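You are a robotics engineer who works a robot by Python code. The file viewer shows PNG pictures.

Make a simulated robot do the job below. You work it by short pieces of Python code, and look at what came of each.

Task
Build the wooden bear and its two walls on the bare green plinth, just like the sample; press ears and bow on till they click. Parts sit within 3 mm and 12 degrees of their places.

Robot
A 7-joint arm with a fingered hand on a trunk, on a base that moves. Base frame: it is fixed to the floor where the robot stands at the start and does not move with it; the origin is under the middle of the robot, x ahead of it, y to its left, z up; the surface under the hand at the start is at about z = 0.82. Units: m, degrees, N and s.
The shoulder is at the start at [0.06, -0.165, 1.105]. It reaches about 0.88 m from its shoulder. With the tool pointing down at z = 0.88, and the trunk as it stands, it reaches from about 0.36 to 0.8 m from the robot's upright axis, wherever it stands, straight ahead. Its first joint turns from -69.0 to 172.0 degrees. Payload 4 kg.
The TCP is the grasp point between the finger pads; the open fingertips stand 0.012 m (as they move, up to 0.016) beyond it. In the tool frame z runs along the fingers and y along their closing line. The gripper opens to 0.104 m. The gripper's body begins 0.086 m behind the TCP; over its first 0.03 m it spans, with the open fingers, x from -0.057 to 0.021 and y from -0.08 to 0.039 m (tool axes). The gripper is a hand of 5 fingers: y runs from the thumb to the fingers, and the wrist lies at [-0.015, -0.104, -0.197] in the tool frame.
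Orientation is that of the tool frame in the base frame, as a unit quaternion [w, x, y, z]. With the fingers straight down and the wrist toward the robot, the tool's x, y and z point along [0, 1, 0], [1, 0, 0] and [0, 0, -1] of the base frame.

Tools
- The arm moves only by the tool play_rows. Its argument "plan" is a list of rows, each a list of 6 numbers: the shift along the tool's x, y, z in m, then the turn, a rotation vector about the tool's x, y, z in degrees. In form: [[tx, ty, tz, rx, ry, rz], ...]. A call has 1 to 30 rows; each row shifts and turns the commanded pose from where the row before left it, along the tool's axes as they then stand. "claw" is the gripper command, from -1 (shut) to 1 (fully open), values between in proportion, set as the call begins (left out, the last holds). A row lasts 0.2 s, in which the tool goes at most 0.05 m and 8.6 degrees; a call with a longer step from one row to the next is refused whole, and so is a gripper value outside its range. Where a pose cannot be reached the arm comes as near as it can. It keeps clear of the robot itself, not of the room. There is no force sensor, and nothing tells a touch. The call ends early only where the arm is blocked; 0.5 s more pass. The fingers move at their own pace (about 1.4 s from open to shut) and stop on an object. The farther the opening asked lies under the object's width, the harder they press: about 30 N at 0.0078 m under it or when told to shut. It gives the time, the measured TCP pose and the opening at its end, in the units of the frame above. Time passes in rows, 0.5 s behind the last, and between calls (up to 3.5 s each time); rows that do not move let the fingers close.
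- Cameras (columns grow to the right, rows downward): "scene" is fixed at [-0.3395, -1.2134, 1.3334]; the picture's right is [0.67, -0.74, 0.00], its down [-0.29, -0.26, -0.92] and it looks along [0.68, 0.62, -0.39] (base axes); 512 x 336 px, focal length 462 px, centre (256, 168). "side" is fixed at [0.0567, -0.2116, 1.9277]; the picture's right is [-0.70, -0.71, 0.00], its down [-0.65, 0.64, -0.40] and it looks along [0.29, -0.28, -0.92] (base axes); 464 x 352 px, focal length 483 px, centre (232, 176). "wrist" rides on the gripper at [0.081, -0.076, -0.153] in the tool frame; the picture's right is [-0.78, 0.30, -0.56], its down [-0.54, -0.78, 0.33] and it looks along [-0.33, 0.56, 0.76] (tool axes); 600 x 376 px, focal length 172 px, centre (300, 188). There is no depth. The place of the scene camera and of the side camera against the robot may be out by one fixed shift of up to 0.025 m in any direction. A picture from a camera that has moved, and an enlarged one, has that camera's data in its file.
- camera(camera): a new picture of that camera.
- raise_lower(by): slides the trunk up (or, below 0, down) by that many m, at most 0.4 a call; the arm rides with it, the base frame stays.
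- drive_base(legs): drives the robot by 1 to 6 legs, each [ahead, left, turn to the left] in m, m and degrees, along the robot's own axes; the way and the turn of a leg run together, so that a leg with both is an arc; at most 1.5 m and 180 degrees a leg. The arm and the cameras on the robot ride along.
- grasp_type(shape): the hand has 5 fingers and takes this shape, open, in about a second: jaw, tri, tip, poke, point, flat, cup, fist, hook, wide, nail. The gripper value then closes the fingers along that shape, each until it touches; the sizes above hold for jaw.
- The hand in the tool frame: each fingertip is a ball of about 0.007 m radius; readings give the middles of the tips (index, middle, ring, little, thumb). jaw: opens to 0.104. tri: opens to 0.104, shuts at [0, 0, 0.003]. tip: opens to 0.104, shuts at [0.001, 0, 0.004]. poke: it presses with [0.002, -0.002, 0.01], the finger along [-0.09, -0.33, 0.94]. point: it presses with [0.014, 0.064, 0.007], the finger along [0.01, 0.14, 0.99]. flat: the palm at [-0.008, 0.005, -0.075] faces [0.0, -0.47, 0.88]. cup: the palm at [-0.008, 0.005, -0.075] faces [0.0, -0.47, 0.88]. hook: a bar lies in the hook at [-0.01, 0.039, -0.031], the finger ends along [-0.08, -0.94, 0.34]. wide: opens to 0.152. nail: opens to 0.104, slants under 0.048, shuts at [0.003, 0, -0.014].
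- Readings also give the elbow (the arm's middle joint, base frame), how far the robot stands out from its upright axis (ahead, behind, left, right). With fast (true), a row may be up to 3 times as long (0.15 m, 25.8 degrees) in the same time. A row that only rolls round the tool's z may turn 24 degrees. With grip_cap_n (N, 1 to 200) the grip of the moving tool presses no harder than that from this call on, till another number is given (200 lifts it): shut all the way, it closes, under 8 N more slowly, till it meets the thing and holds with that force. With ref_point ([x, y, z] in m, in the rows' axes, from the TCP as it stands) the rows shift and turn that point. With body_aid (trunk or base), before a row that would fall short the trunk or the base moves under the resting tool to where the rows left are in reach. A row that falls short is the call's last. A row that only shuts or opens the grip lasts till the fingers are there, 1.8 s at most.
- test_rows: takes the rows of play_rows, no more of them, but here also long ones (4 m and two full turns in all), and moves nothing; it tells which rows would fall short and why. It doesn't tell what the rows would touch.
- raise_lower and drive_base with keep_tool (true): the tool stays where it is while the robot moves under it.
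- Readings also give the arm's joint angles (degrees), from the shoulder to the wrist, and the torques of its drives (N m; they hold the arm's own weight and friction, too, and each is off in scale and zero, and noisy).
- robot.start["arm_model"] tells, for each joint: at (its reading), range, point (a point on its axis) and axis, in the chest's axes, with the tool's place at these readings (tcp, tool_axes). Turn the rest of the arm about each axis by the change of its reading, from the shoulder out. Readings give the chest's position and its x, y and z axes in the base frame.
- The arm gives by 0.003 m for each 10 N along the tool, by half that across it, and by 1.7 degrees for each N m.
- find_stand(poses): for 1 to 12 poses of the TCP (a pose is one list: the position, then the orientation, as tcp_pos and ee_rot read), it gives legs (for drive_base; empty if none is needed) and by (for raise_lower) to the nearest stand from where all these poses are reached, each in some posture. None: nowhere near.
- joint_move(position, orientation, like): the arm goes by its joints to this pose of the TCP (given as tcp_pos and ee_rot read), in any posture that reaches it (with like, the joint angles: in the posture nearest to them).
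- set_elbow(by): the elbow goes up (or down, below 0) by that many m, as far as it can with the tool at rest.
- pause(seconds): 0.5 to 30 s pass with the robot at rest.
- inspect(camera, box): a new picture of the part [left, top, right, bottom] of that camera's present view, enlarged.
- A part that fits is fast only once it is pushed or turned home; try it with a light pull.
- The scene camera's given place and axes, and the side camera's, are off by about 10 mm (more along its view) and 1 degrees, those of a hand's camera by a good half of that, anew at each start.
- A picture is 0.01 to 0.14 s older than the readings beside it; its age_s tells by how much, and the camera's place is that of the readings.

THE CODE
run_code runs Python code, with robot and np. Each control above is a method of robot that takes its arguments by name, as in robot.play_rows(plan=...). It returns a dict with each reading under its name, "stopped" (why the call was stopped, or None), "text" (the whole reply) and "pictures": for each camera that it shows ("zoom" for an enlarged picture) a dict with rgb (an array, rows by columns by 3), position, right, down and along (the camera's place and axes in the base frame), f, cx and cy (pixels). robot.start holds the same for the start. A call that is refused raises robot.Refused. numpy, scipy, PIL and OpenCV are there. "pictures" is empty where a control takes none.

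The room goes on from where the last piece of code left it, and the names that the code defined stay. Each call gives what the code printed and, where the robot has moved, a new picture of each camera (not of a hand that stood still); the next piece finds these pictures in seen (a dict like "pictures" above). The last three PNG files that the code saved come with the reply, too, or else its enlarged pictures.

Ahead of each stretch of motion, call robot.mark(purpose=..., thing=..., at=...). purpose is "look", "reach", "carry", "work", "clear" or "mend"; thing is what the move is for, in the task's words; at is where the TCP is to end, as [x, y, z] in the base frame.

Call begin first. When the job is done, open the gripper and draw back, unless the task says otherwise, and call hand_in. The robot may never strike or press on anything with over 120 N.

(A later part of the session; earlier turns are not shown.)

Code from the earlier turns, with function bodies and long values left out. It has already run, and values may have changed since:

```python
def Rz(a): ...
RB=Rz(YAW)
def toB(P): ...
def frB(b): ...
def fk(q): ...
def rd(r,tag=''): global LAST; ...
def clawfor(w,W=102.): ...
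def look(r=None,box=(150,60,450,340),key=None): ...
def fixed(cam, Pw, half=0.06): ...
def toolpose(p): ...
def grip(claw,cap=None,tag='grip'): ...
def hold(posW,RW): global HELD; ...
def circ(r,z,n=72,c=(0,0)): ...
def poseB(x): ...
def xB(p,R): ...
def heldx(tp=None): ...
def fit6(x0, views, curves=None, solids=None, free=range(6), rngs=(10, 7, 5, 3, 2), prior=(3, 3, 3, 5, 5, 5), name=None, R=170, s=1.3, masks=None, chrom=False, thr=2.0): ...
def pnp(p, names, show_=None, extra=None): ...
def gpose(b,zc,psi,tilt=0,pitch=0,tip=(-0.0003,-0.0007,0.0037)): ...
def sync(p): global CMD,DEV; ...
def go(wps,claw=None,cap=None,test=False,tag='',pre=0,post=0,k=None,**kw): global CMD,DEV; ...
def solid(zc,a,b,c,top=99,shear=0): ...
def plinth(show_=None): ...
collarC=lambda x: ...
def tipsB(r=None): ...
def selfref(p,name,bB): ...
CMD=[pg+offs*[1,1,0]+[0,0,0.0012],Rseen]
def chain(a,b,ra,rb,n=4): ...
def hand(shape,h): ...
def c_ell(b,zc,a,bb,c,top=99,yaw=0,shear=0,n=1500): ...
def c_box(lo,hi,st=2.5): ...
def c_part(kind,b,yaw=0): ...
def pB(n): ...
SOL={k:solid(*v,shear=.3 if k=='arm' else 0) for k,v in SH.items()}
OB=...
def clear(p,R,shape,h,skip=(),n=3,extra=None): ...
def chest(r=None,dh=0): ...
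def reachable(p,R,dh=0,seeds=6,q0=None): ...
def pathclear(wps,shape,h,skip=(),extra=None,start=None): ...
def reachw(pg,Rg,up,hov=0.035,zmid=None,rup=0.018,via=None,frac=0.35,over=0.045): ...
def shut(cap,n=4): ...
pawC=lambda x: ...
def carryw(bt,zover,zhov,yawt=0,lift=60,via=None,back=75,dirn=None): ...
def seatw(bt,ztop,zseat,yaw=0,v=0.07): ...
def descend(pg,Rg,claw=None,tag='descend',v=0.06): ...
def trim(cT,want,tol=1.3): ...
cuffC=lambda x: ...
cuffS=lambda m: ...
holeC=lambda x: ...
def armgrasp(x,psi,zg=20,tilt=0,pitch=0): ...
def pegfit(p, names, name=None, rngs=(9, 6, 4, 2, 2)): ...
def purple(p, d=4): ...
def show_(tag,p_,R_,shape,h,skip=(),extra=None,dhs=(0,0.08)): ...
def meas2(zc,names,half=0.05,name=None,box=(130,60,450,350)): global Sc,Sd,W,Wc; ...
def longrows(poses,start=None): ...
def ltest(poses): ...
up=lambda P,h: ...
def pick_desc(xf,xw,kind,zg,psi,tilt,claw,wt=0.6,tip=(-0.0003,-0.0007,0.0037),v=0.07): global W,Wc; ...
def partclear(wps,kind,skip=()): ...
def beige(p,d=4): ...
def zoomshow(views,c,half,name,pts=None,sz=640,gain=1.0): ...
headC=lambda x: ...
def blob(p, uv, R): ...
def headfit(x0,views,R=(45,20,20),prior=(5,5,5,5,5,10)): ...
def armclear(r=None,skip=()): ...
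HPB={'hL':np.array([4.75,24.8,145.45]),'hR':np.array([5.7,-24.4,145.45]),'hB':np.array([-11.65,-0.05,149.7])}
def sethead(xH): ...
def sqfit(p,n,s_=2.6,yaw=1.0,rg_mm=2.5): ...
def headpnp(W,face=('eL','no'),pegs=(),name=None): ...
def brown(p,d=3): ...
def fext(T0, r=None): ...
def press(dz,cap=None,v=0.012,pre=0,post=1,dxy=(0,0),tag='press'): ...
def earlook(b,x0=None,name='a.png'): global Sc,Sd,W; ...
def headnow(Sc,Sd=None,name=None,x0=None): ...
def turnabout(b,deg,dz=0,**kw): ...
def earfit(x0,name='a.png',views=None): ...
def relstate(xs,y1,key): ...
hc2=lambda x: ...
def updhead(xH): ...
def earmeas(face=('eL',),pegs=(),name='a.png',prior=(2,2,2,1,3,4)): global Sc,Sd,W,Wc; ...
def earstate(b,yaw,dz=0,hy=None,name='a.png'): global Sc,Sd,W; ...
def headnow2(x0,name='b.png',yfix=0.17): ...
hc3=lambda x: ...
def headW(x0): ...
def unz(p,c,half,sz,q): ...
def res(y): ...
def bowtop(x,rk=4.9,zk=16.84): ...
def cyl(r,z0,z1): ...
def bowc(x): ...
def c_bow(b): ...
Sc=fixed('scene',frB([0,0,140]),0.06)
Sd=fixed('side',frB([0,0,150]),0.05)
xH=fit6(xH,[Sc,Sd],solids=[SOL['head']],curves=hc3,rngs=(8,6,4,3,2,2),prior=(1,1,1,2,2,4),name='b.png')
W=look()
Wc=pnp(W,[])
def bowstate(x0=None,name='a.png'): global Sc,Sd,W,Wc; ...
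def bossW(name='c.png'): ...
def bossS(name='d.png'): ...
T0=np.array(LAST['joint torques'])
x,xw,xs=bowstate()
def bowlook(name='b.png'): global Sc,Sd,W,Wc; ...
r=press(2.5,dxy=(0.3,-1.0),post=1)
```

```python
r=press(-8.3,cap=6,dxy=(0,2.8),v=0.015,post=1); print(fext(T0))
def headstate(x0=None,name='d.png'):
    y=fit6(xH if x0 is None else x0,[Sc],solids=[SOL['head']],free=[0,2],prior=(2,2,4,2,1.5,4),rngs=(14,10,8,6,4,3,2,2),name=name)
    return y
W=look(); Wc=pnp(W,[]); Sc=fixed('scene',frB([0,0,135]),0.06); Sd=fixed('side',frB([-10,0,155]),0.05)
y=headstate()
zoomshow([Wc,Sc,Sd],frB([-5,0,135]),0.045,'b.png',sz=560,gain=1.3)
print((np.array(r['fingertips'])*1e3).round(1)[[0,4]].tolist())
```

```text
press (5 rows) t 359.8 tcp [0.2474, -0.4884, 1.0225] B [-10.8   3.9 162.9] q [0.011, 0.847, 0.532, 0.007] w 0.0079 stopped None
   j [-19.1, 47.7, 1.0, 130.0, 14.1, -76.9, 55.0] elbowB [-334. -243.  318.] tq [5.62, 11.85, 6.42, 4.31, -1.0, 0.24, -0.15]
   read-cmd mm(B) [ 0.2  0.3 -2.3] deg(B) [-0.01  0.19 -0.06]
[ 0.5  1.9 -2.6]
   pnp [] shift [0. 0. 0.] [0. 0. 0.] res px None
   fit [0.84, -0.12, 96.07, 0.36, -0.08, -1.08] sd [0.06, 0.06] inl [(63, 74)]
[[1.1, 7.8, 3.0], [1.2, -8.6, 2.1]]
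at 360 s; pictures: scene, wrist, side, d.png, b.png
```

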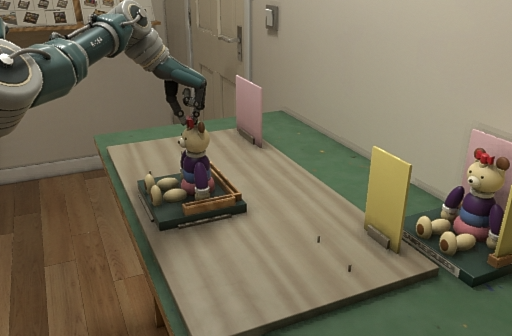

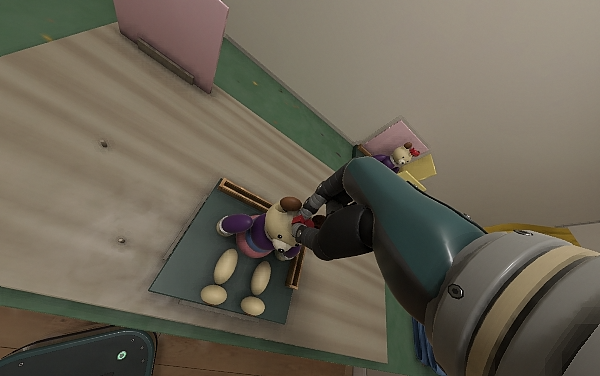

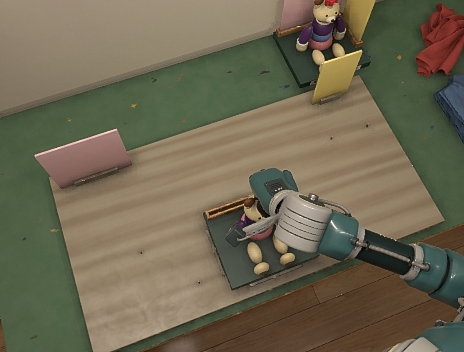

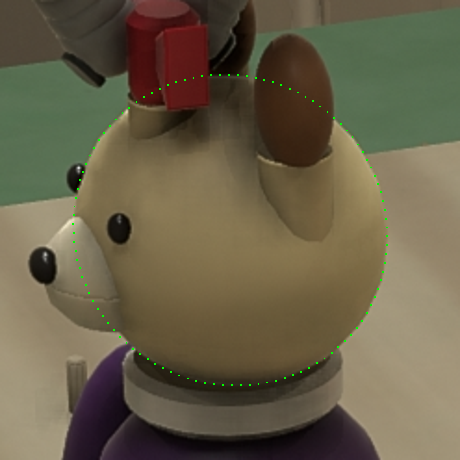

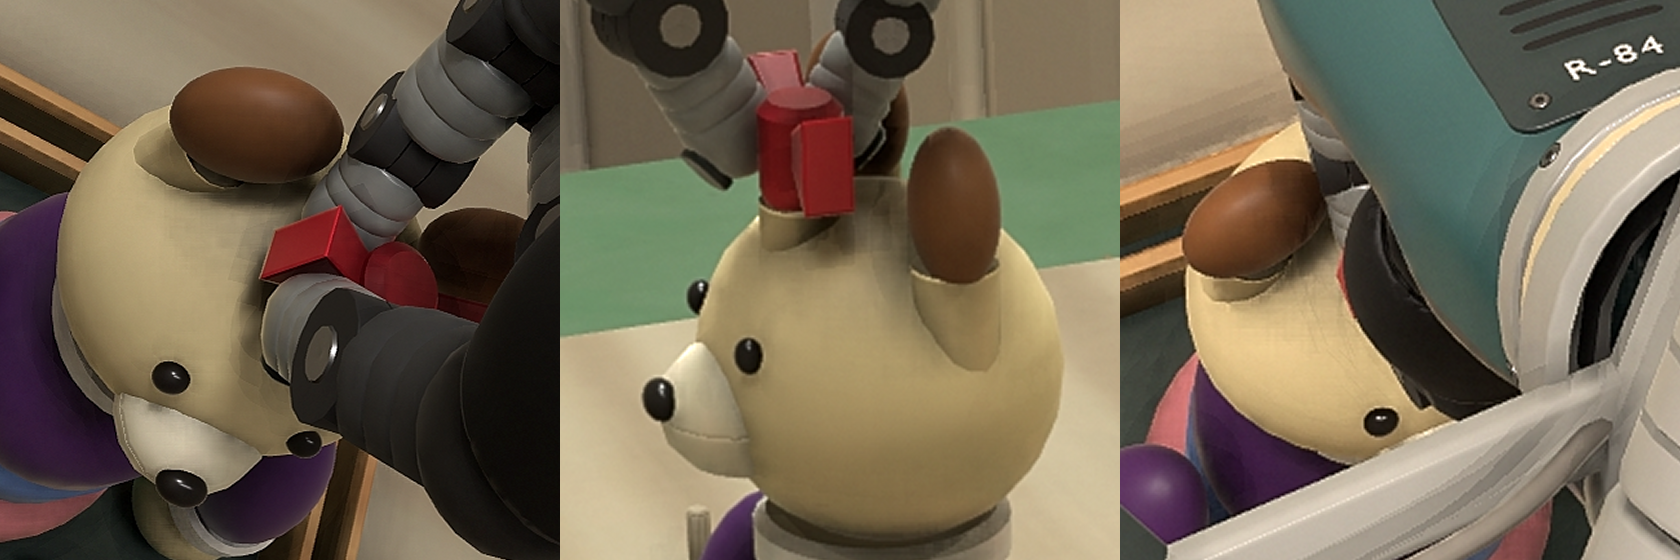

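```python
r=press(-3.0,dxy=(-0.4,1.5),v=0.012,post=1); print(fext(T0))
W=look(); Wc=pnp(W,[]); Sc=fixed('scene',frB([0,0,135]),0.06); Sd=fixed('side',frB([-10,0,155]),0.05)
y=headstate(np.r_[xH[:2],98.5,xH[3:]])
zoomshow([Wc,Sc,Sd],frB([-5,0,135]),0.05,'b.png',sz=560,gain=1.3)
print((np.array(r['fingertips'])*1e3).round(1)[[0,4]].tolist())
```

```text
press (3 rows) t 360.9 tcp [0.2466, -0.4867, 1.0255] B [-12.2   5.1 165.9] q [0.012, 0.847, 0.532, 0.006] w 0.0052 stopped None
   j [-18.6, 47.8, 0.9, 130.5, 14.2, -77.7, 55.1] elbowB [-332. -239.  318.] tq [5.07, 11.37, 6.13, 4.71, -0.59, 0.54, -0.12]
   read-cmd mm(B) [-0.8  0.1 -2.3] deg(B) [-0.16  0.16 -0.06]
[ 0.8 -0.1 -2. ]
   pnp [] shift [0. 0. 0.] [0. 0. 0.] res px None
   fit [0.97, -0.12, 98.7, 0.36, -0.08, -1.08] sd [0.07, 0.07] inl [(61, 74)]
[[1.1, 10.0, 4.1], [0.9, -8.8, 3.6]]
at 361 s; pictures: scene, wrist, side, d.png, b.png
```

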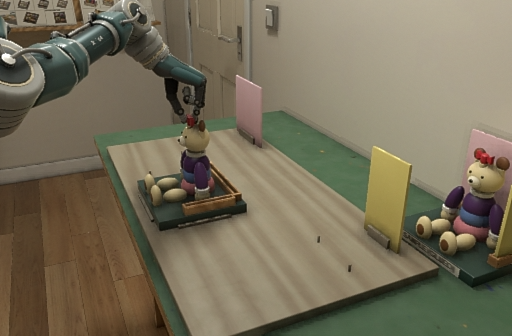

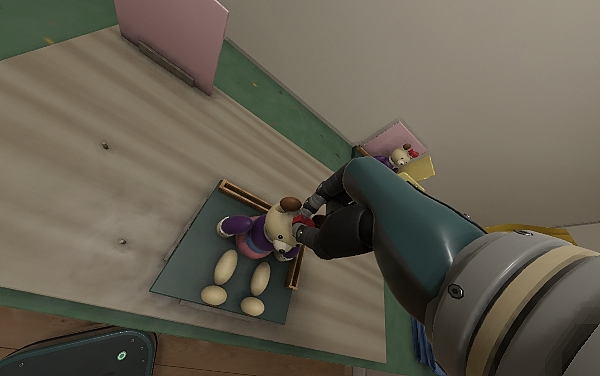

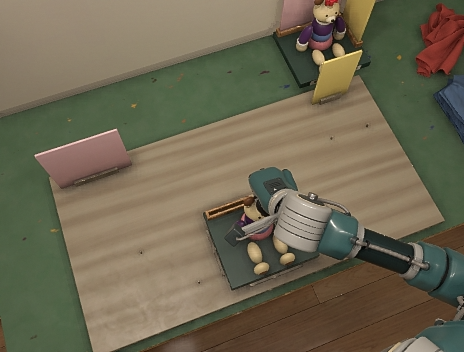

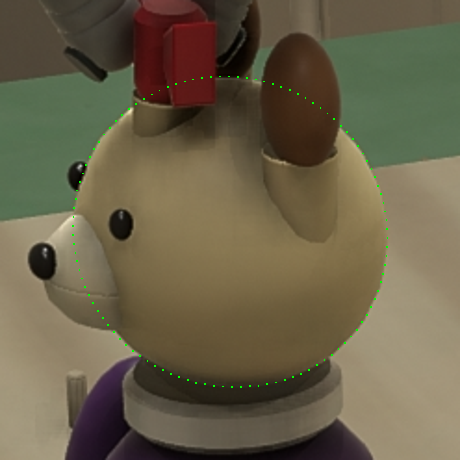

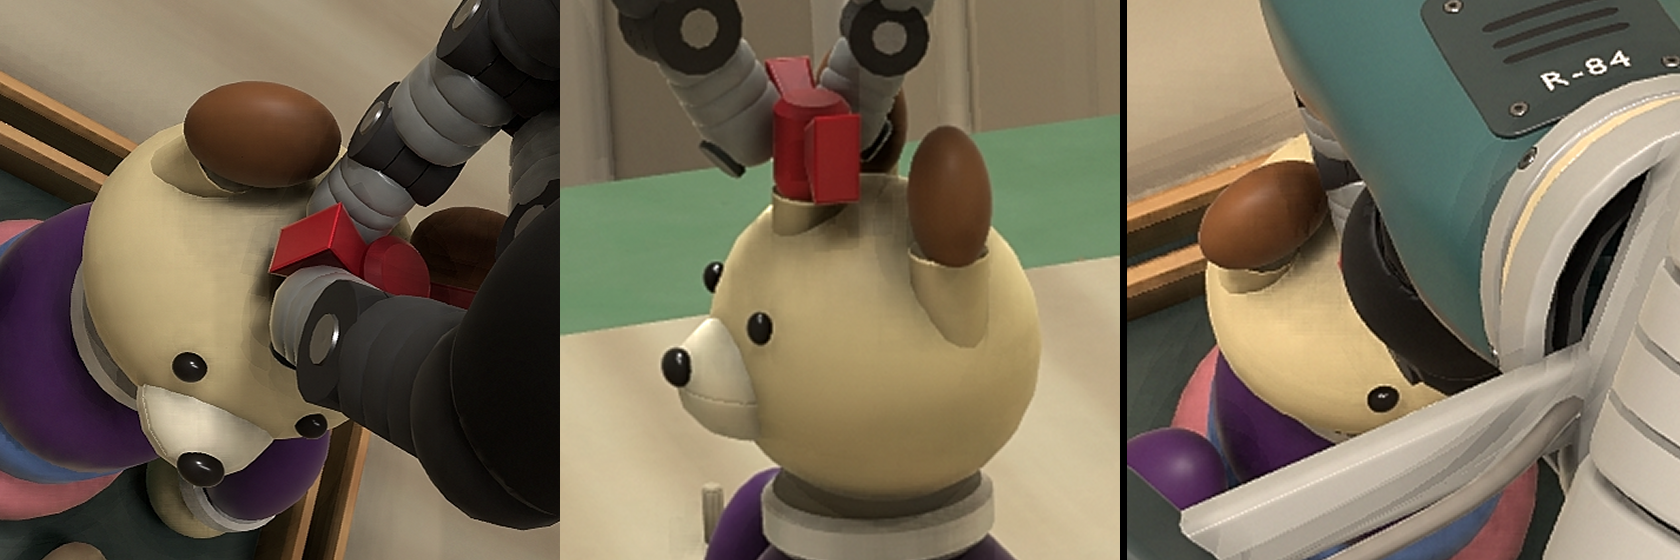

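```python
def hc4(x): return circ(6.9,54.07,40,(-12,0))
def headfull(x0,views,name='d.png',prior=(2,2,3,3,3,4)):
    ears=[]
    for (q,yw) in(((4.5,24.55,49.8),7.8),((5.3,-24.6,49.85),-7.8)):
        Q=Rz(yw); f=SOL['ear']; ears.append((lambda Q,q:(lambda m:f(m@Q)@Q.T+np.array(q)*1e-3))(Q,q))
    return fit6(x0,views,solids=[SOL['head']]+ears,prior=prior,rngs=(14,10,8,6,4,3,2,2),name=name)
y=headfull(np.r_[0.8,-0.1,98.7,2,0,0],[Sc,Sd,Wc])
t,Rp=poseB(y); x0=xB(t+Rp@np.array([-12,0,54.07])*1e-3,Rp); print(x0.round(2))
xs=fit6(x0,[Sc,Wc],curves=bowc,rngs=(6,5,3,2),prior=(1,1,2,3,3,4),name='a.png')
print('bow in head',(Rp.T@(frB(xs[:3])-t)*1e3).round(2),(xs[3:]-y[3:]).round(1))
```

```text
fit [-1.32, -0.67, 98.42, 1.79, 2.89, 1.18] sd [0.08, 0.07, 0.04, 0.07, 0.08, 0.06] inl [(26, 50), (20, 37), (85, 86), (27, 53), (29, 50), (19, 33), (32, 51), (82, 89), (8, 17)]
[-10.58  -2.62 152.99   1.79   2.89   1.18]
   fit [-10.8, -2.29, 153.39, 2.0, 4.23, 1.19] sd [0.13, 0.11, 0.04, 0.26, 0.54, 0.21] inl [(89, 126), (32, 63)]
bow in head [-12.23   0.34  54.45] [0.2 1.3 0. ]
at 361 s; pictures: d.png, a.png
```

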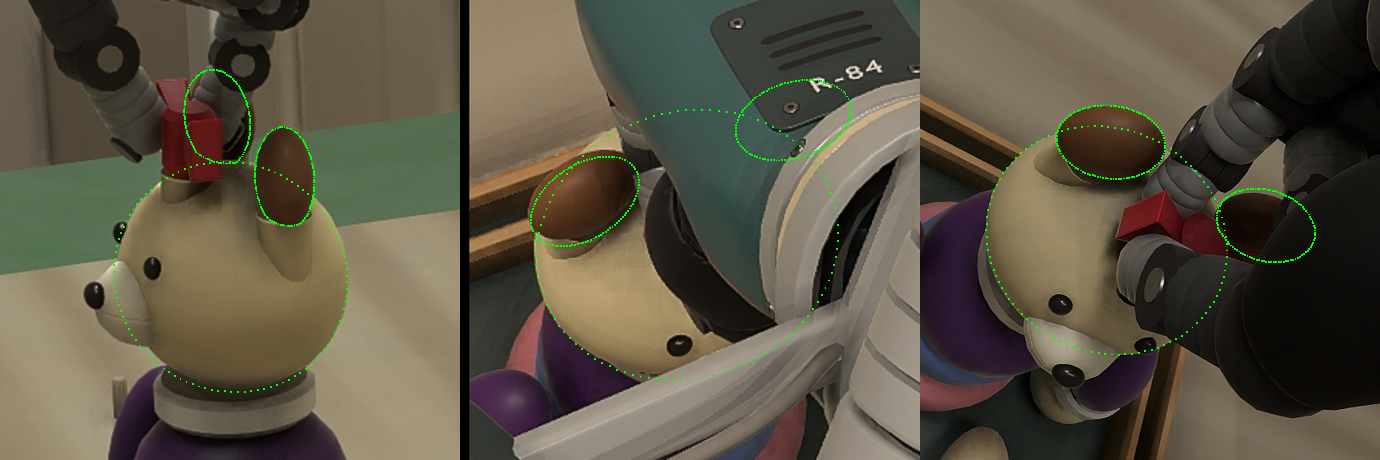

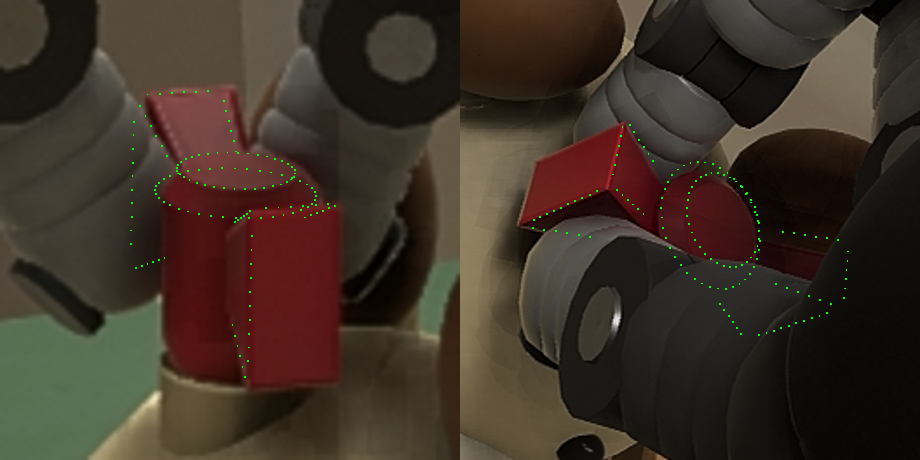

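```python
W=look(); Wc=pnp(W,[]); sync(Wc)
r=press(2.9,dxy=(-0.3,1.0),v=0.012,post=0); print(fext(T0))
pB,RBw=gpose(HPB['hB'],166.7+7+6,0,tip=(0.0008,-0.0003,0.0037))
robot.mark(purpose='work',thing='bow',at=(pB+[0,0,-0.007]).tolist())
mid=CMD[0]+RB@np.array([0,-4,6])*1e-3
r=go([dict(p=mid,v=0.03,r=0.003),dict(p=pB,R=RBw,v=0.04)],claw=clawfor(16),pre=1,post=0,tag='rise',k=0.25)
print((np.array(r['fingertips'])*1e3).round(1)[[0,4]].tolist())
W=look(); Wc=pnp(W,[]); sync(Wc); Sc=fixed('scene',frB([0,0,140]),0.06); Sd=fixed('side',frB([-10,0,155]),0.05)
y=headfull(xH,[Sc,Sd,Wc])
t,Rp=poseB(y); x0=xB(t+Rp@np.array([-12,0,54.07])*1e-3,Rp); print(x0.round(2))
xs=fit6(x0,[Sc,Wc],curves=bowc,rngs=(6,5,3,2),prior=(1,1,2,3,3,4),name='a.png')
print('bow in head',(Rp.T@(frB(xs[:3])-t)*1e3).round(2),(xs[3:]-y[3:]).round(1))
zoomshow([Wc,Sc,Sd],frB([-5,0,145]),0.045,'b.png',sz=560,gain=1.3)
```

```text
pnp [] shift [0. 0. 0.] [0. 0. 0.] res px None
   seen-cmd mm(B) [-0.05 -0.46 -2.09] deg(B) [-0.25  0.14  0.  ]
press (2 rows) t 361.5 tcp [0.2482, -0.4866, 1.026] B [-10.8   5.9 166.4] q [0.012, 0.847, 0.532, 0.006] w 0.005 stopped None
   j [-18.5, 47.6, 0.5, 130.3, 13.9, -77.5, 55.1] elbowB [-332. -242.  318.] tq [4.88, 10.53, 6.49, 4.41, -0.64, 0.59, -0.12]
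   read-cmd mm(B) [1.  0.2 3.2] deg(B) [ 0.09  0.02 -0.06]
[-0.1 -0.1 -1.3]
rise (5 rows) t 363.8 tcp [0.2469, -0.4921, 1.0442] B [ -9.8   0.3 184.6] q [0.001, 0.832, 0.555, 0.0] w 0.0159 stopped None
   j [-19.2, 51.0, 4.6, 131.5, 21.3, -77.8, 52.2] elbowB [-323. -251.  333.] tq [4.66, 11.64, 6.35, 4.34, -0.5, 0.53, -0.16]
   read-cmd mm(B) [1.4 1.3 1.2] deg(B) [-0.06 -0.1   0.37]
[[0.1, 14.7, 3.8], [-0.4, -15.0, 2.9]]
   pnp [] shift [0. 0. 0.] [0. 0. 0.] res px None
   seen-cmd mm(B) [1.26 1.   1.43] deg(B) [-0.01 -0.06  0.36]
   fit [-0.92, -0.13, 95.88, 0.24, 0.42, 0.19] sd [0.08, 0.08, 0.04, 0.08, 0.08, 0.05] inl [(48, 74), (53, 69), (86, 88), (38, 60), (52, 88), (13, 18), (22, 48), (74, 89), (74, 88)]
[-12.52  -0.39 150.03   0.24   0.42   0.19]
   fit [-12.62, -0.92, 150.09, -0.18, 0.38, -1.29] sd [0.1, 0.11, 0.04, 0.36, 0.37, 0.19] inl [(98, 126), (65, 98)]
bow in head [-12.11  -0.53  54.12] [-0.4 -0.  -1.5]
at 364 s; pictures: scene, wrist, side, d.png, a.png, b.png
```

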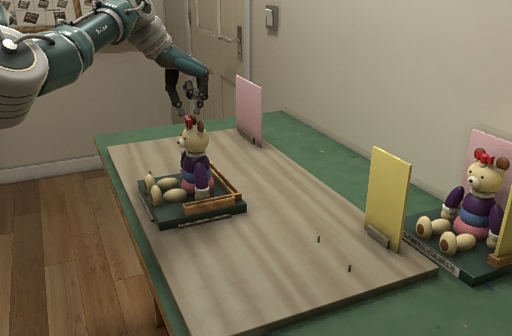

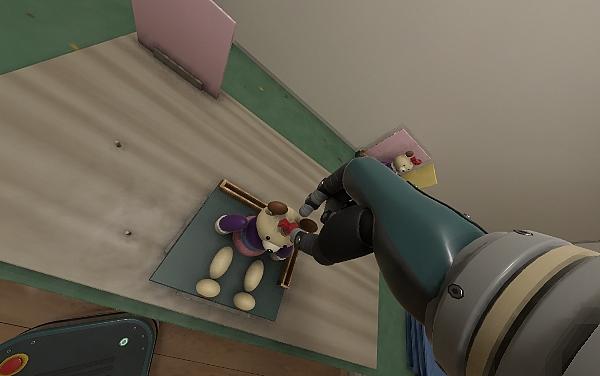

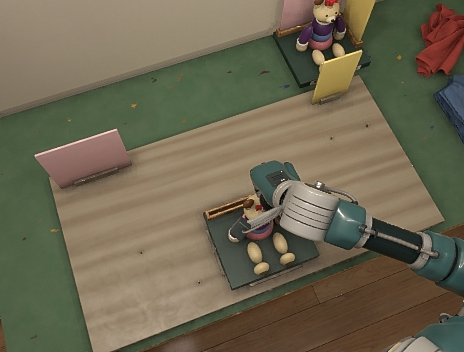

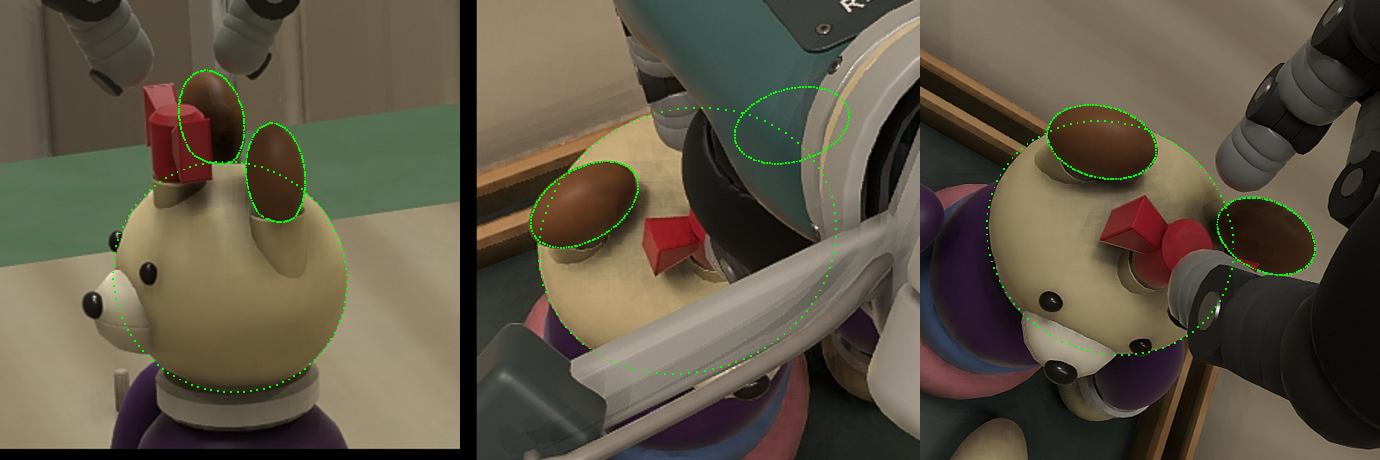

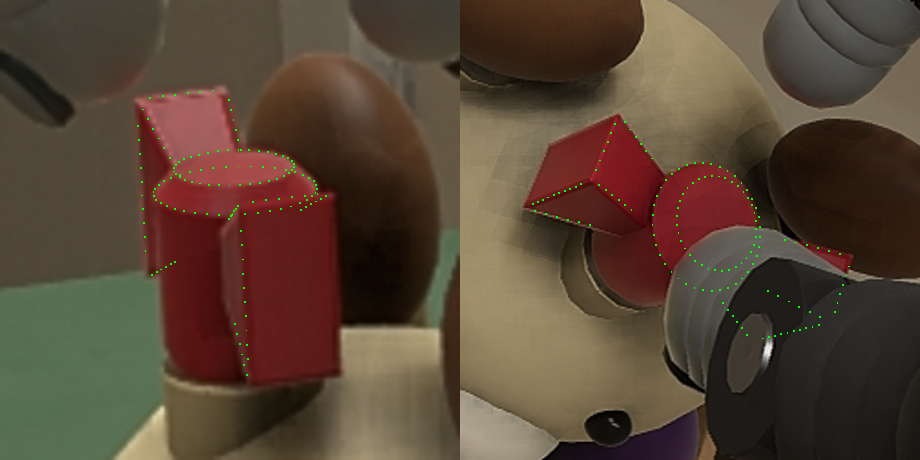

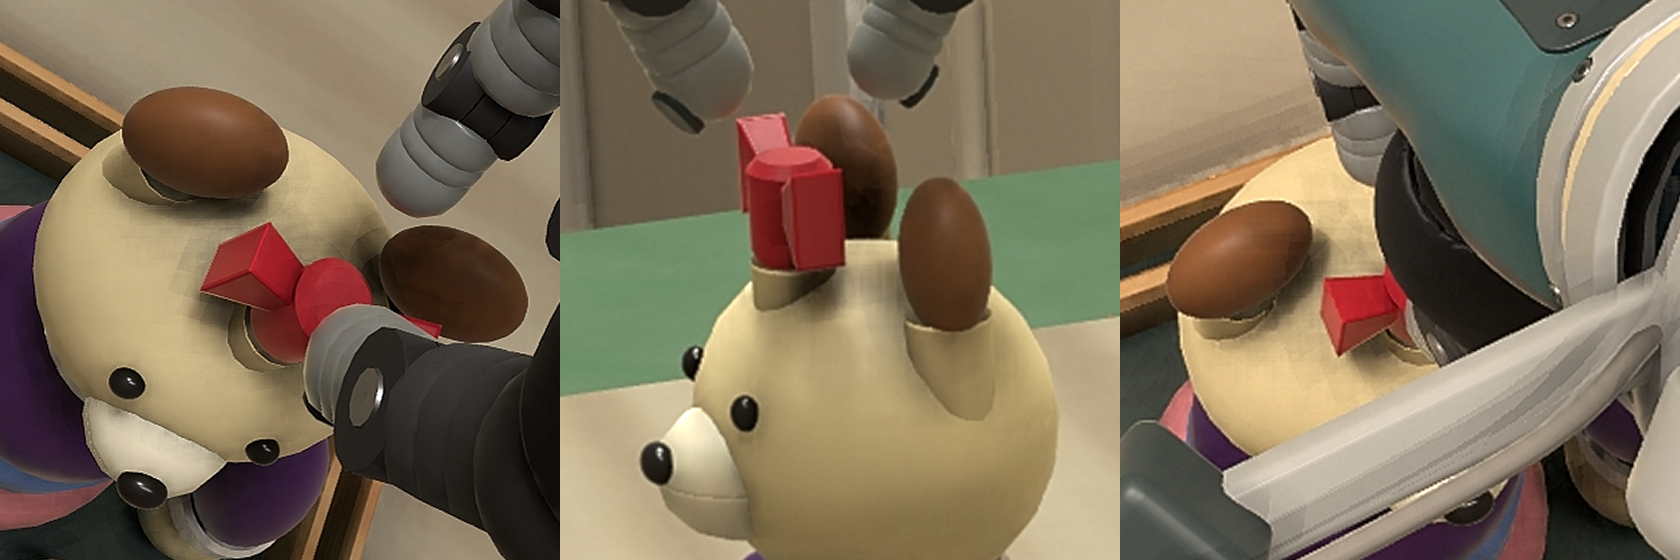

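```python
xH=y.copy(); updhead(xH); OB['bow']=c_bow([-12.6,-0.7,150.0])
TC=(0.0005,-0.0002,0.0036); T0=np.array(LAST['joint torques'])
p1,R1=gpose([-12.6,-0.7],176.0,0,tip=TC); p2,_=gpose([-12.6,-0.7],166.5,0,tip=TC)
r=go([dict(p=p1,R=R1,v=0.02,r=0.001),dict(p=p2,v=0.014)],claw=-1,cap=25,post=1,tag='press',k=0.25); print(fext(T0))
print((np.array(r['fingertips'])*1e3).round(1)[[0,4]].tolist())
W=look(); Wc=pnp(W,[]); Sc=fixed('scene',frB([0,0,145]),0.06); Sd=fixed('side',frB([-10,0,155]),0.05)
print(toB(toolpose(Wc)[0]).round(1))
zoomshow([Wc,Sc,Sd],frB([-5,0,150]),0.045,'b.png',sz=560,gain=1.3)
```

```text
{'hL': array([  4.37,  24.18, 145.74]), 'hR': array([  4.53, -24.82, 145.54]), 'hB': array([-12.52,  -0.39, 150.03])}
press (6 rows) t 365.5 tcp [0.2436, -0.4931, 1.0348] B [-12.5  -1.9 175.2] q [0.004, 0.835, 0.55, 0.005] w 0.0002 stopped None
   j [-20.5, 49.8, 4.3, 130.8, 19.3, -76.1, 52.5] elbowB [-334. -252.  330.] tq [0.32, 8.86, 2.18, 1.5, 0.44, -0.47, -0.22]
   read-cmd mm(B) [-0.1 -0.7  5.1] deg(B) [ 0.22 -0.7  -0.3 ]
[ 1.2 -0.  11.6]
[[3.3, 2.9, 4.1], [-1.6, -5.8, 2.2]]
   pnp [] shift [0. 0. 0.] [0. 0. 0.] res px None
[-13.   -1.5 174.5]
at 366 s; pictures: scene, wrist, side, b.png
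```

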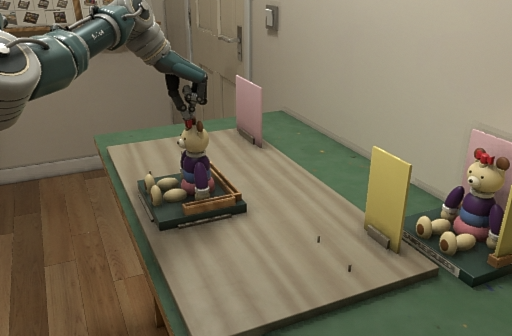

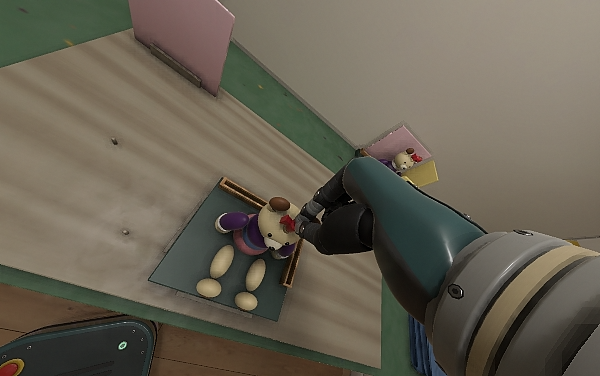

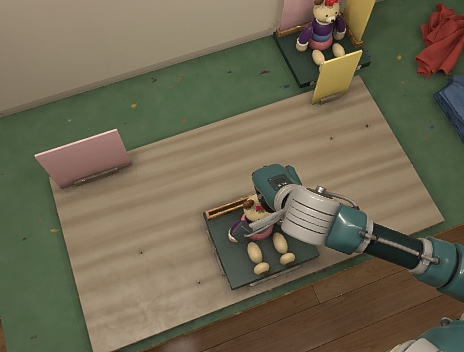

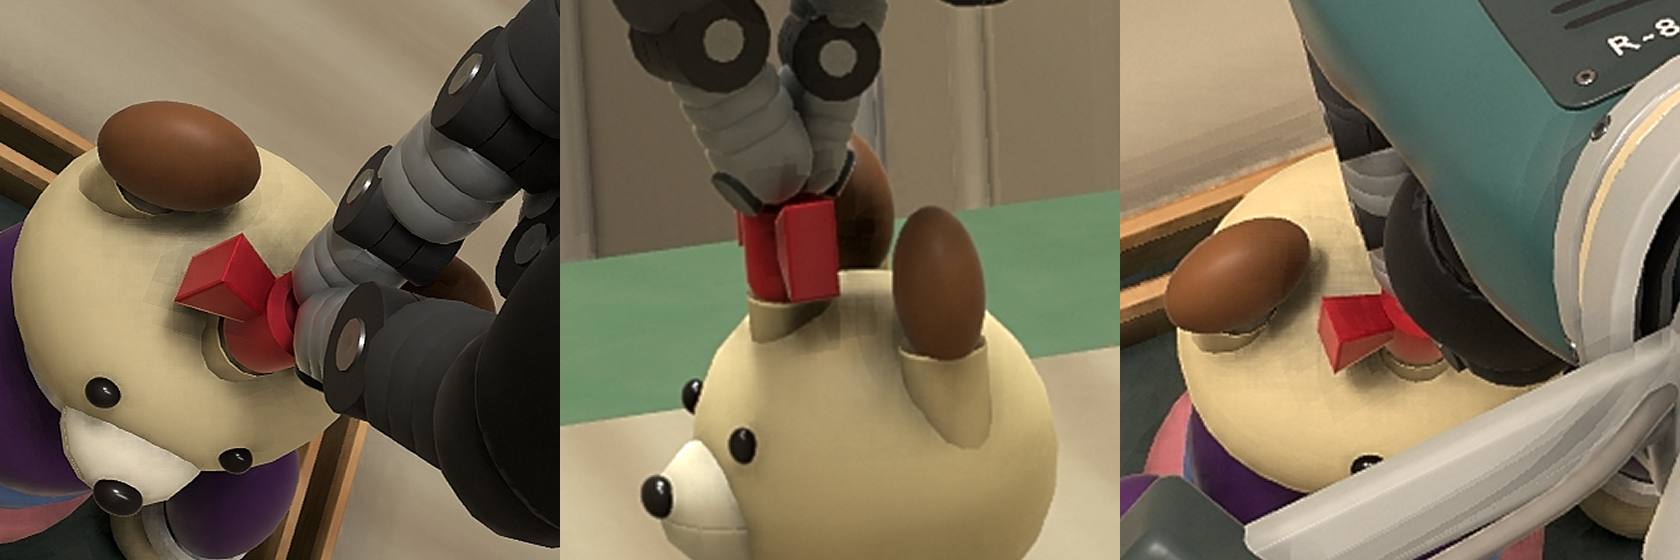

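```python
r=press(2.0,post=0); print(fext(T0))
TC=(0.0009,-0.0014,0.0032)
pe,Re=gpose([4.0,24.0],179.0,4,tip=TC)
robot.mark(purpose='work',thing='ear',at=(pe+[0,0,-0.007]).tolist())
top=CMD[0].copy(); top[2]=pe[2]+0.005
r=go([dict(p=top,v=0.05,r=0.006),dict(p=pe+[0,0,0.004],R=Re,v=0.06,r=0.004),dict(p=pe,v=0.03)],tag='to ear',post=1,k=0.25)
print((np.array(r['fingertips'])*1e3).round(1)[[0,4]].tolist())
W=look(); Wc=pnp(W,[]); sync(Wc); Sc=fixed('scene',frB([0,0,145]),0.06); Sd=fixed('side',frB([0,0,155]),0.05)
y=headfull(xH,[Sc,Sd,Wc])
ft=np.array(r['fingertips'])[[0,4]]; print('tips B',[toB(CMD[0]+CMD[1]@q).round(1) for q in ft])
t,Rp=poseB(y); et=toB(t+Rp@np.array([4.5,24.55,49.8+22.1])*1e-3); print('ear top',et.round(2))
zoomshow([Wc,Sc,Sd],frB([0,15,160]),0.04,'b.png',sz=560,gain=1.3,pts=np.array([CMD[0]+CMD[1]@q for q in ft]+[frB(et)]))
```

```text
press (1 rows) t 366.2 tcp [0.2438, -0.4932, 1.0345] B [-12.2  -1.9 174.9] q [0.004, 0.835, 0.55, 0.006] w 0.0002 stopped None
   j [-20.5, 49.8, 4.4, 130.6, 19.3, -75.8, 52.4] elbowB [-328. -248.  331.] tq [-0.9, 8.7, 1.39, 0.45, 0.71, -0.62, -0.31]
   read-cmd mm(B) [ 0.2 -0.7  6.8] deg(B) [ 0.32 -0.76 -0.3 ]
[ 0.6 -0.2 15.3]
to ear (7 rows) t 368.1 tcp [0.27, -0.4775, 1.0414] B [  5.8  22.7 181.8] q [-0.002, 0.816, 0.578, -0.001] w 0.0002 stopped None
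   j [-12.0, 50.4, -1.2, 128.5, 22.1, -78.0, 49.6] elbowB [-302. -240.  325.] tq [5.51, 10.97, 6.24, 3.95, -0.53, 0.52, -0.04]
   read-cmd mm(B) [ 0.3 -0.5 -0.4] deg(B) [ 0.02  0.26 -0.42]
[[3.8, -6.8, 0.2], [-7.1, 3.6, -0.2]]
   pnp [] shift [0. 0. 0.] [0. 0. 0.] res px None
   seen-cmd mm(B) [-0.18 -0.49 -0.44] deg(B) [ 0.03  0.24 -0.35]
   fit [0.29, 0.1, 95.46, -0.11, 0.12, -0.29] sd [0.08, 0.07, 0.03, 0.06, 0.08, 0.04] inl [(45, 73), (61, 72), (86, 88), (22, 37), (50, 69), (21, 40), (17, 46), (56, 68), (42, 62)]
tips B [array([ -1.7,  26.1, 181.6]), array([  9.3,  15.8, 181.9])]
ear top [  5.06  24.77 167.3 ]
at 368 s; pictures: scene, wrist, side, d.png, b.png
```

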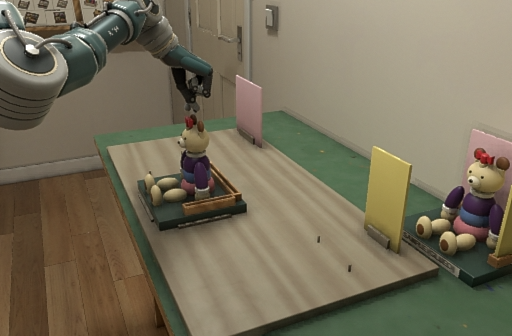

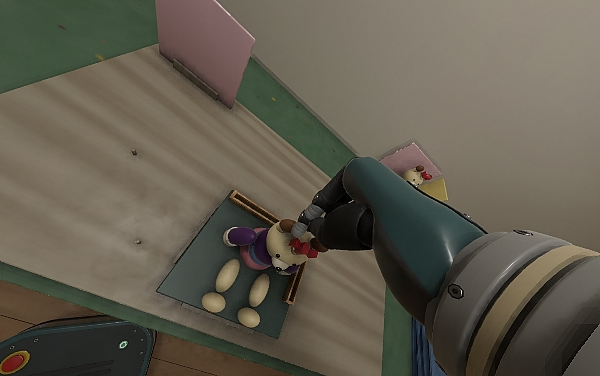

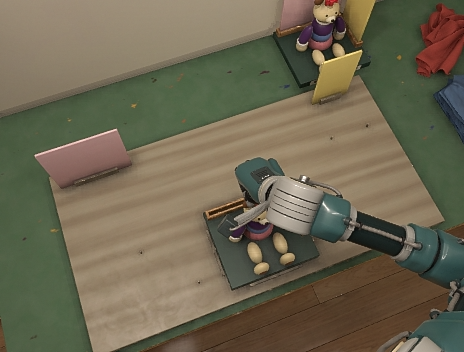

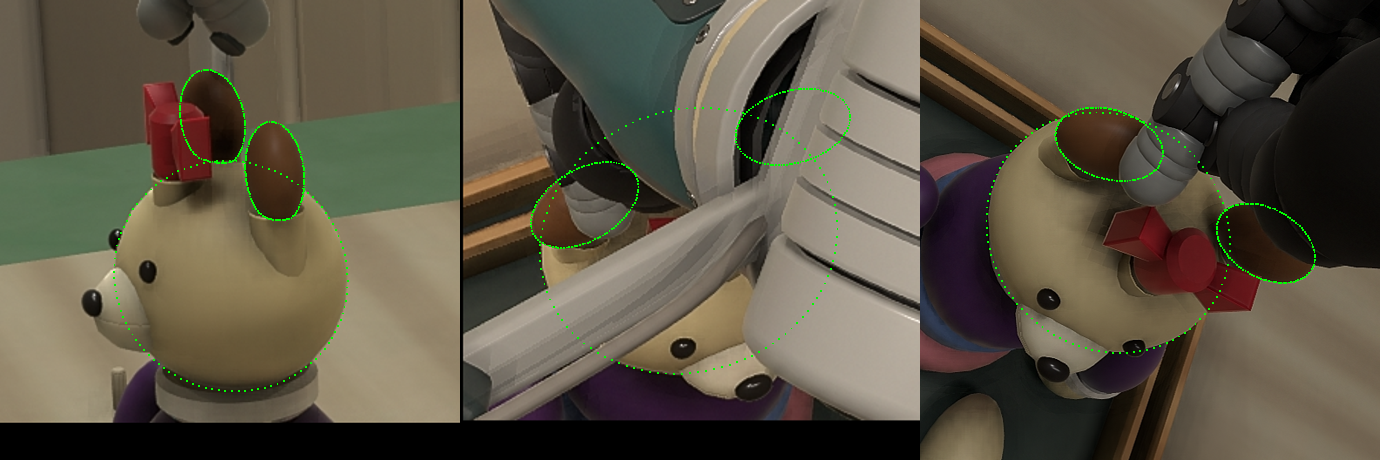

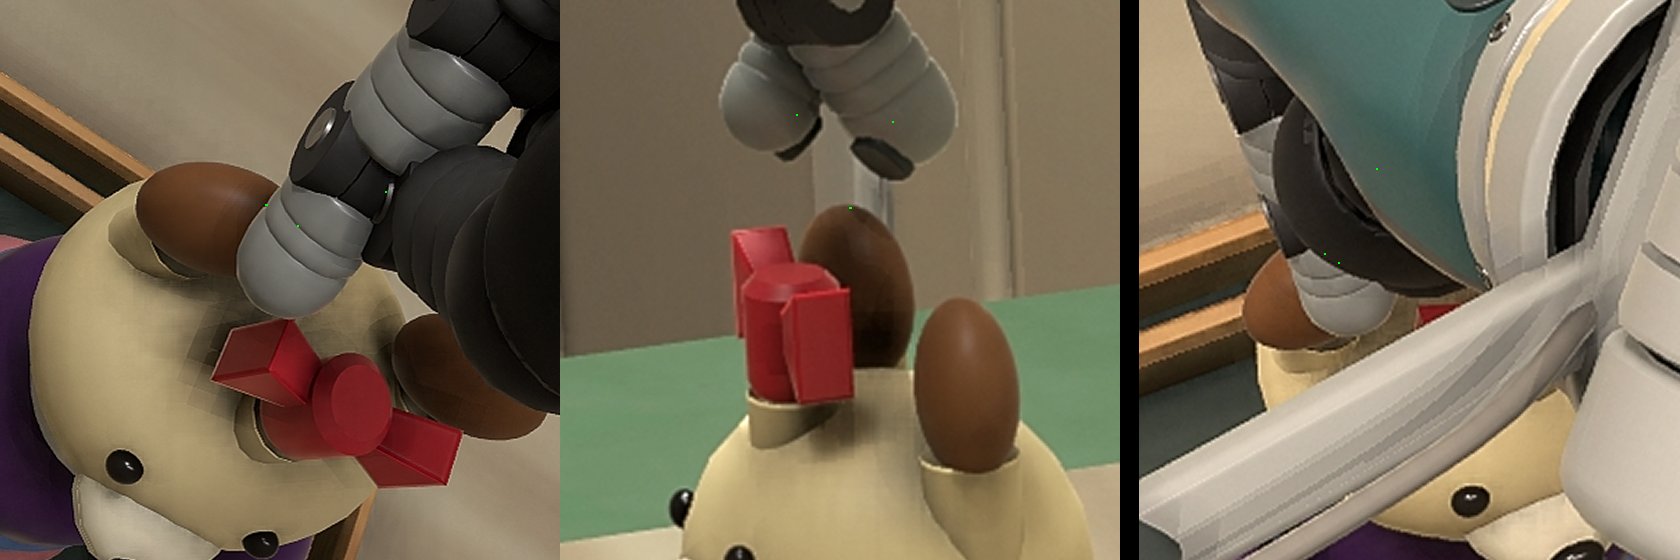

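```python
xH=y.copy(); updhead(xH)
TC=(0.0005,-0.0002,0.0035)
pe,Re=gpose([5.0,25.3],175.5,2,tip=TC)
r=go([dict(p=pe,R=Re,v=0.02)],claw=clawfor(2.5),cap=25,pre=2,post=1,tag='over ear',k=0.25)
print((np.array(r['fingertips'])*1e3).round(1)[[0,4]].tolist())
W=look(); Wc=pnp(W,[]); sync(Wc); Sc=fixed('scene',frB([0,0,145]),0.06); Sd=fixed('side',frB([0,0,155]),0.05)
ft=np.array(r['fingertips'])[[0,4]]; print('tips B',[toB(CMD[0]+CMD[1]@q).round(1) for q in ft])
zoomshow([Wc,Sc,Sd],frB([0,15,160]),0.04,'b.png',sz=560,gain=1.3,pts=np.array([CMD[0]+CMD[1]@q for q in ft]+[frB(et)]))
```

```text
{'hL': array([  5.52,  24.67, 145.2 ]), 'hR': array([  5.27, -24.33, 145.3 ]), 'hB': array([-11.6 ,   0.26, 149.55])}
over ear (5 rows) t 370.1 tcp [0.2711, -0.4761, 1.0383] B [  6.2  24.5 178.7] q [0.0, 0.823, 0.569, 0.001] w 0.0002 stopped None
   j [-11.6, 49.4, -2.0, 128.5, 20.3, -78.8, 50.7] elbowB [-303. -235.  318.] tq [6.48, 11.28, 6.12, 4.2, -0.39, 0.39, -0.15]
   read-cmd mm(B) [ 1.  -0.3 -0.3] deg(B) [ 0.1  -0.06  0.28]
[[3.4, -6.9, -0.8], [-6.7, 1.2, -1.0]]
   pnp [] shift [0. 0. 0.] [0. 0. 0.] res px None
   seen-cmd mm(B) [-0.16 -0.24 -0.37] deg(B) [0.05 0.01 0.3 ]
tips B [array([ -2. ,  27.7, 179.4]), array([  6.5,  17.9, 179.6])]
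at 370 s; pictures: scene, wrist, side, b.png
```

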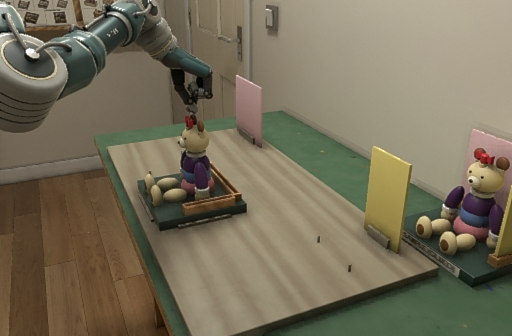

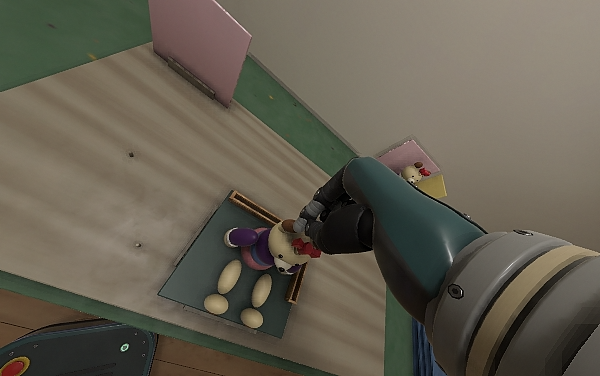

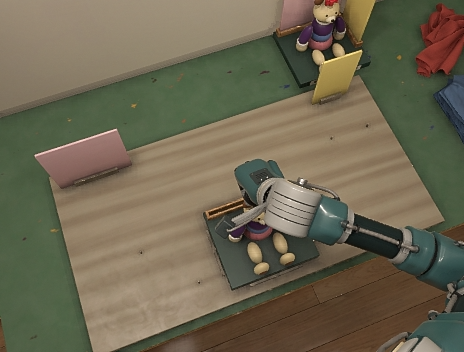

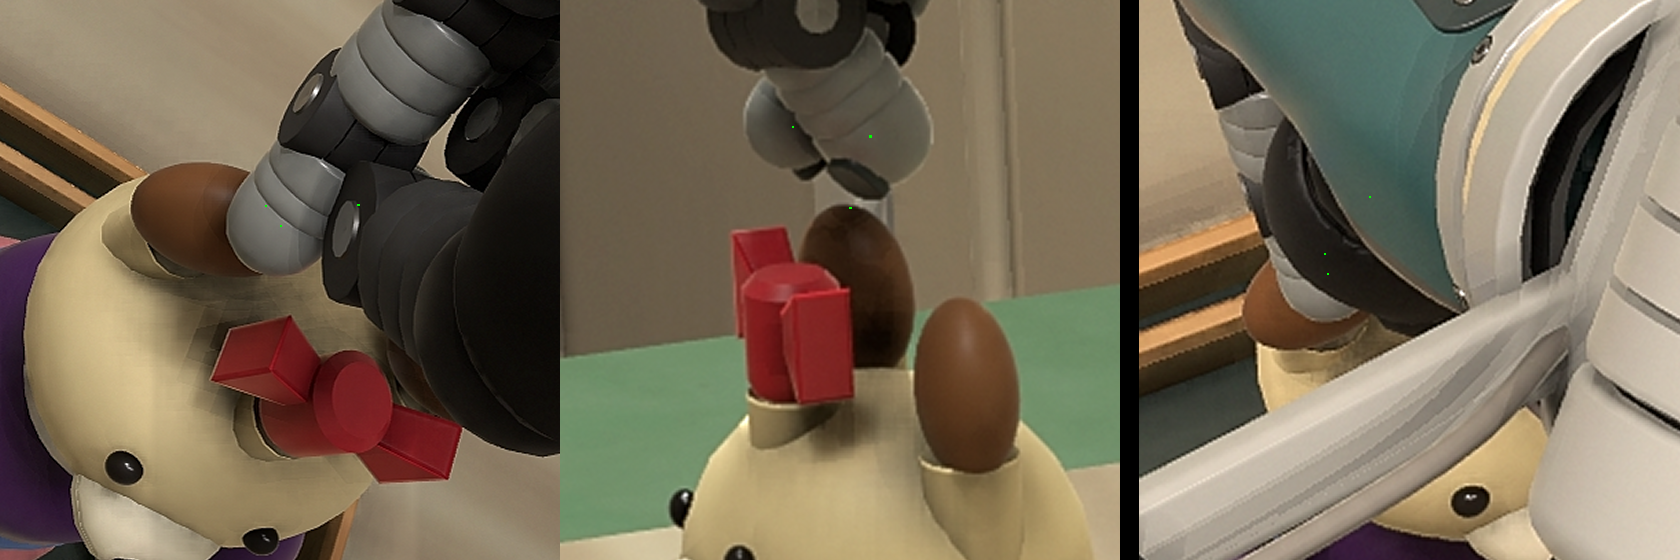

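```python
r=grip(clawfor(16),cap=25)
r=grip(clawfor(4))
W=look(); Wc=pnp(W,[]); sync(Wc); Sc=fixed('scene',frB([0,0,145]),0.06); Sd=fixed('side',frB([0,0,155]),0.05)
ft=np.array(r['fingertips'])[[0,4]]; print('tips B',[toB(CMD[0]+CMD[1]@q).round(1) for q in ft])
zoomshow([Wc,Sc,Sd],frB([0,15,160]),0.04,'b.png',sz=560,gain=1.3,pts=np.array([CMD[0]+CMD[1]@q for q in ft]+[frB(et)]))
```

```text
grip t 371.1 tcp [0.271, -0.4763, 1.0386] B [  6.2  24.2 179. ] q [0.0, 0.823, 0.568, 0.0] w 0.0163 stopped None
   j [-11.5, 49.5, -2.0, 128.5, 20.4, -78.9, 50.7] elbowB [-302. -235.  320.] tq [5.52, 10.52, 5.93, 3.92, -0.61, 0.6, -0.08]
   read-cmd mm(B) [ 1.2 -0.3  0.4] deg(B) [-0.05 -0.01 -0.11]
   tips [[0.6, 15.5, 4.0], [-9.2, -2.9, -47.1], [-24.7, -6.7, -55.1], [-35.8, -8.1, -61.8], [0.2, -17.3, 3.4]]
grip t 372.4 tcp [0.271, -0.4763, 1.0383] B [  6.2  24.2 178.7] q [0.0, 0.823, 0.568, 0.0] w 0.0042 stopped None
   j [-11.6, 49.4, -2.0, 128.5, 20.3, -78.8, 50.7] elbowB [-302. -235.  320.] tq [6.02, 11.32, 6.46, 4.41, -0.51, 0.43, -0.11]
   read-cmd mm(B) [ 1.2 -0.3  0.1] deg(B) [-0.05 -0.01 -0.11]
   tips [[1.8, 5.0, 3.3], [-9.1, -4.2, -49.1], [-25.1, -7.9, -57.3], [-37.5, -7.6, -62.8], [-0.4, -6.3, 1.3]]
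   pnp [] shift [0. 0. 0.] [0. 0. 0.] res px None
   seen-cmd mm(B) [-0.01 -0.19 -0.03] deg(B) [-0.07  0.03 -0.02]
tips B [array([ 10. ,  26.4, 175.3]), array([ -1.2,  23.7, 177.3])]
at 372 s; pictures: scene, wrist, side, b.png
```

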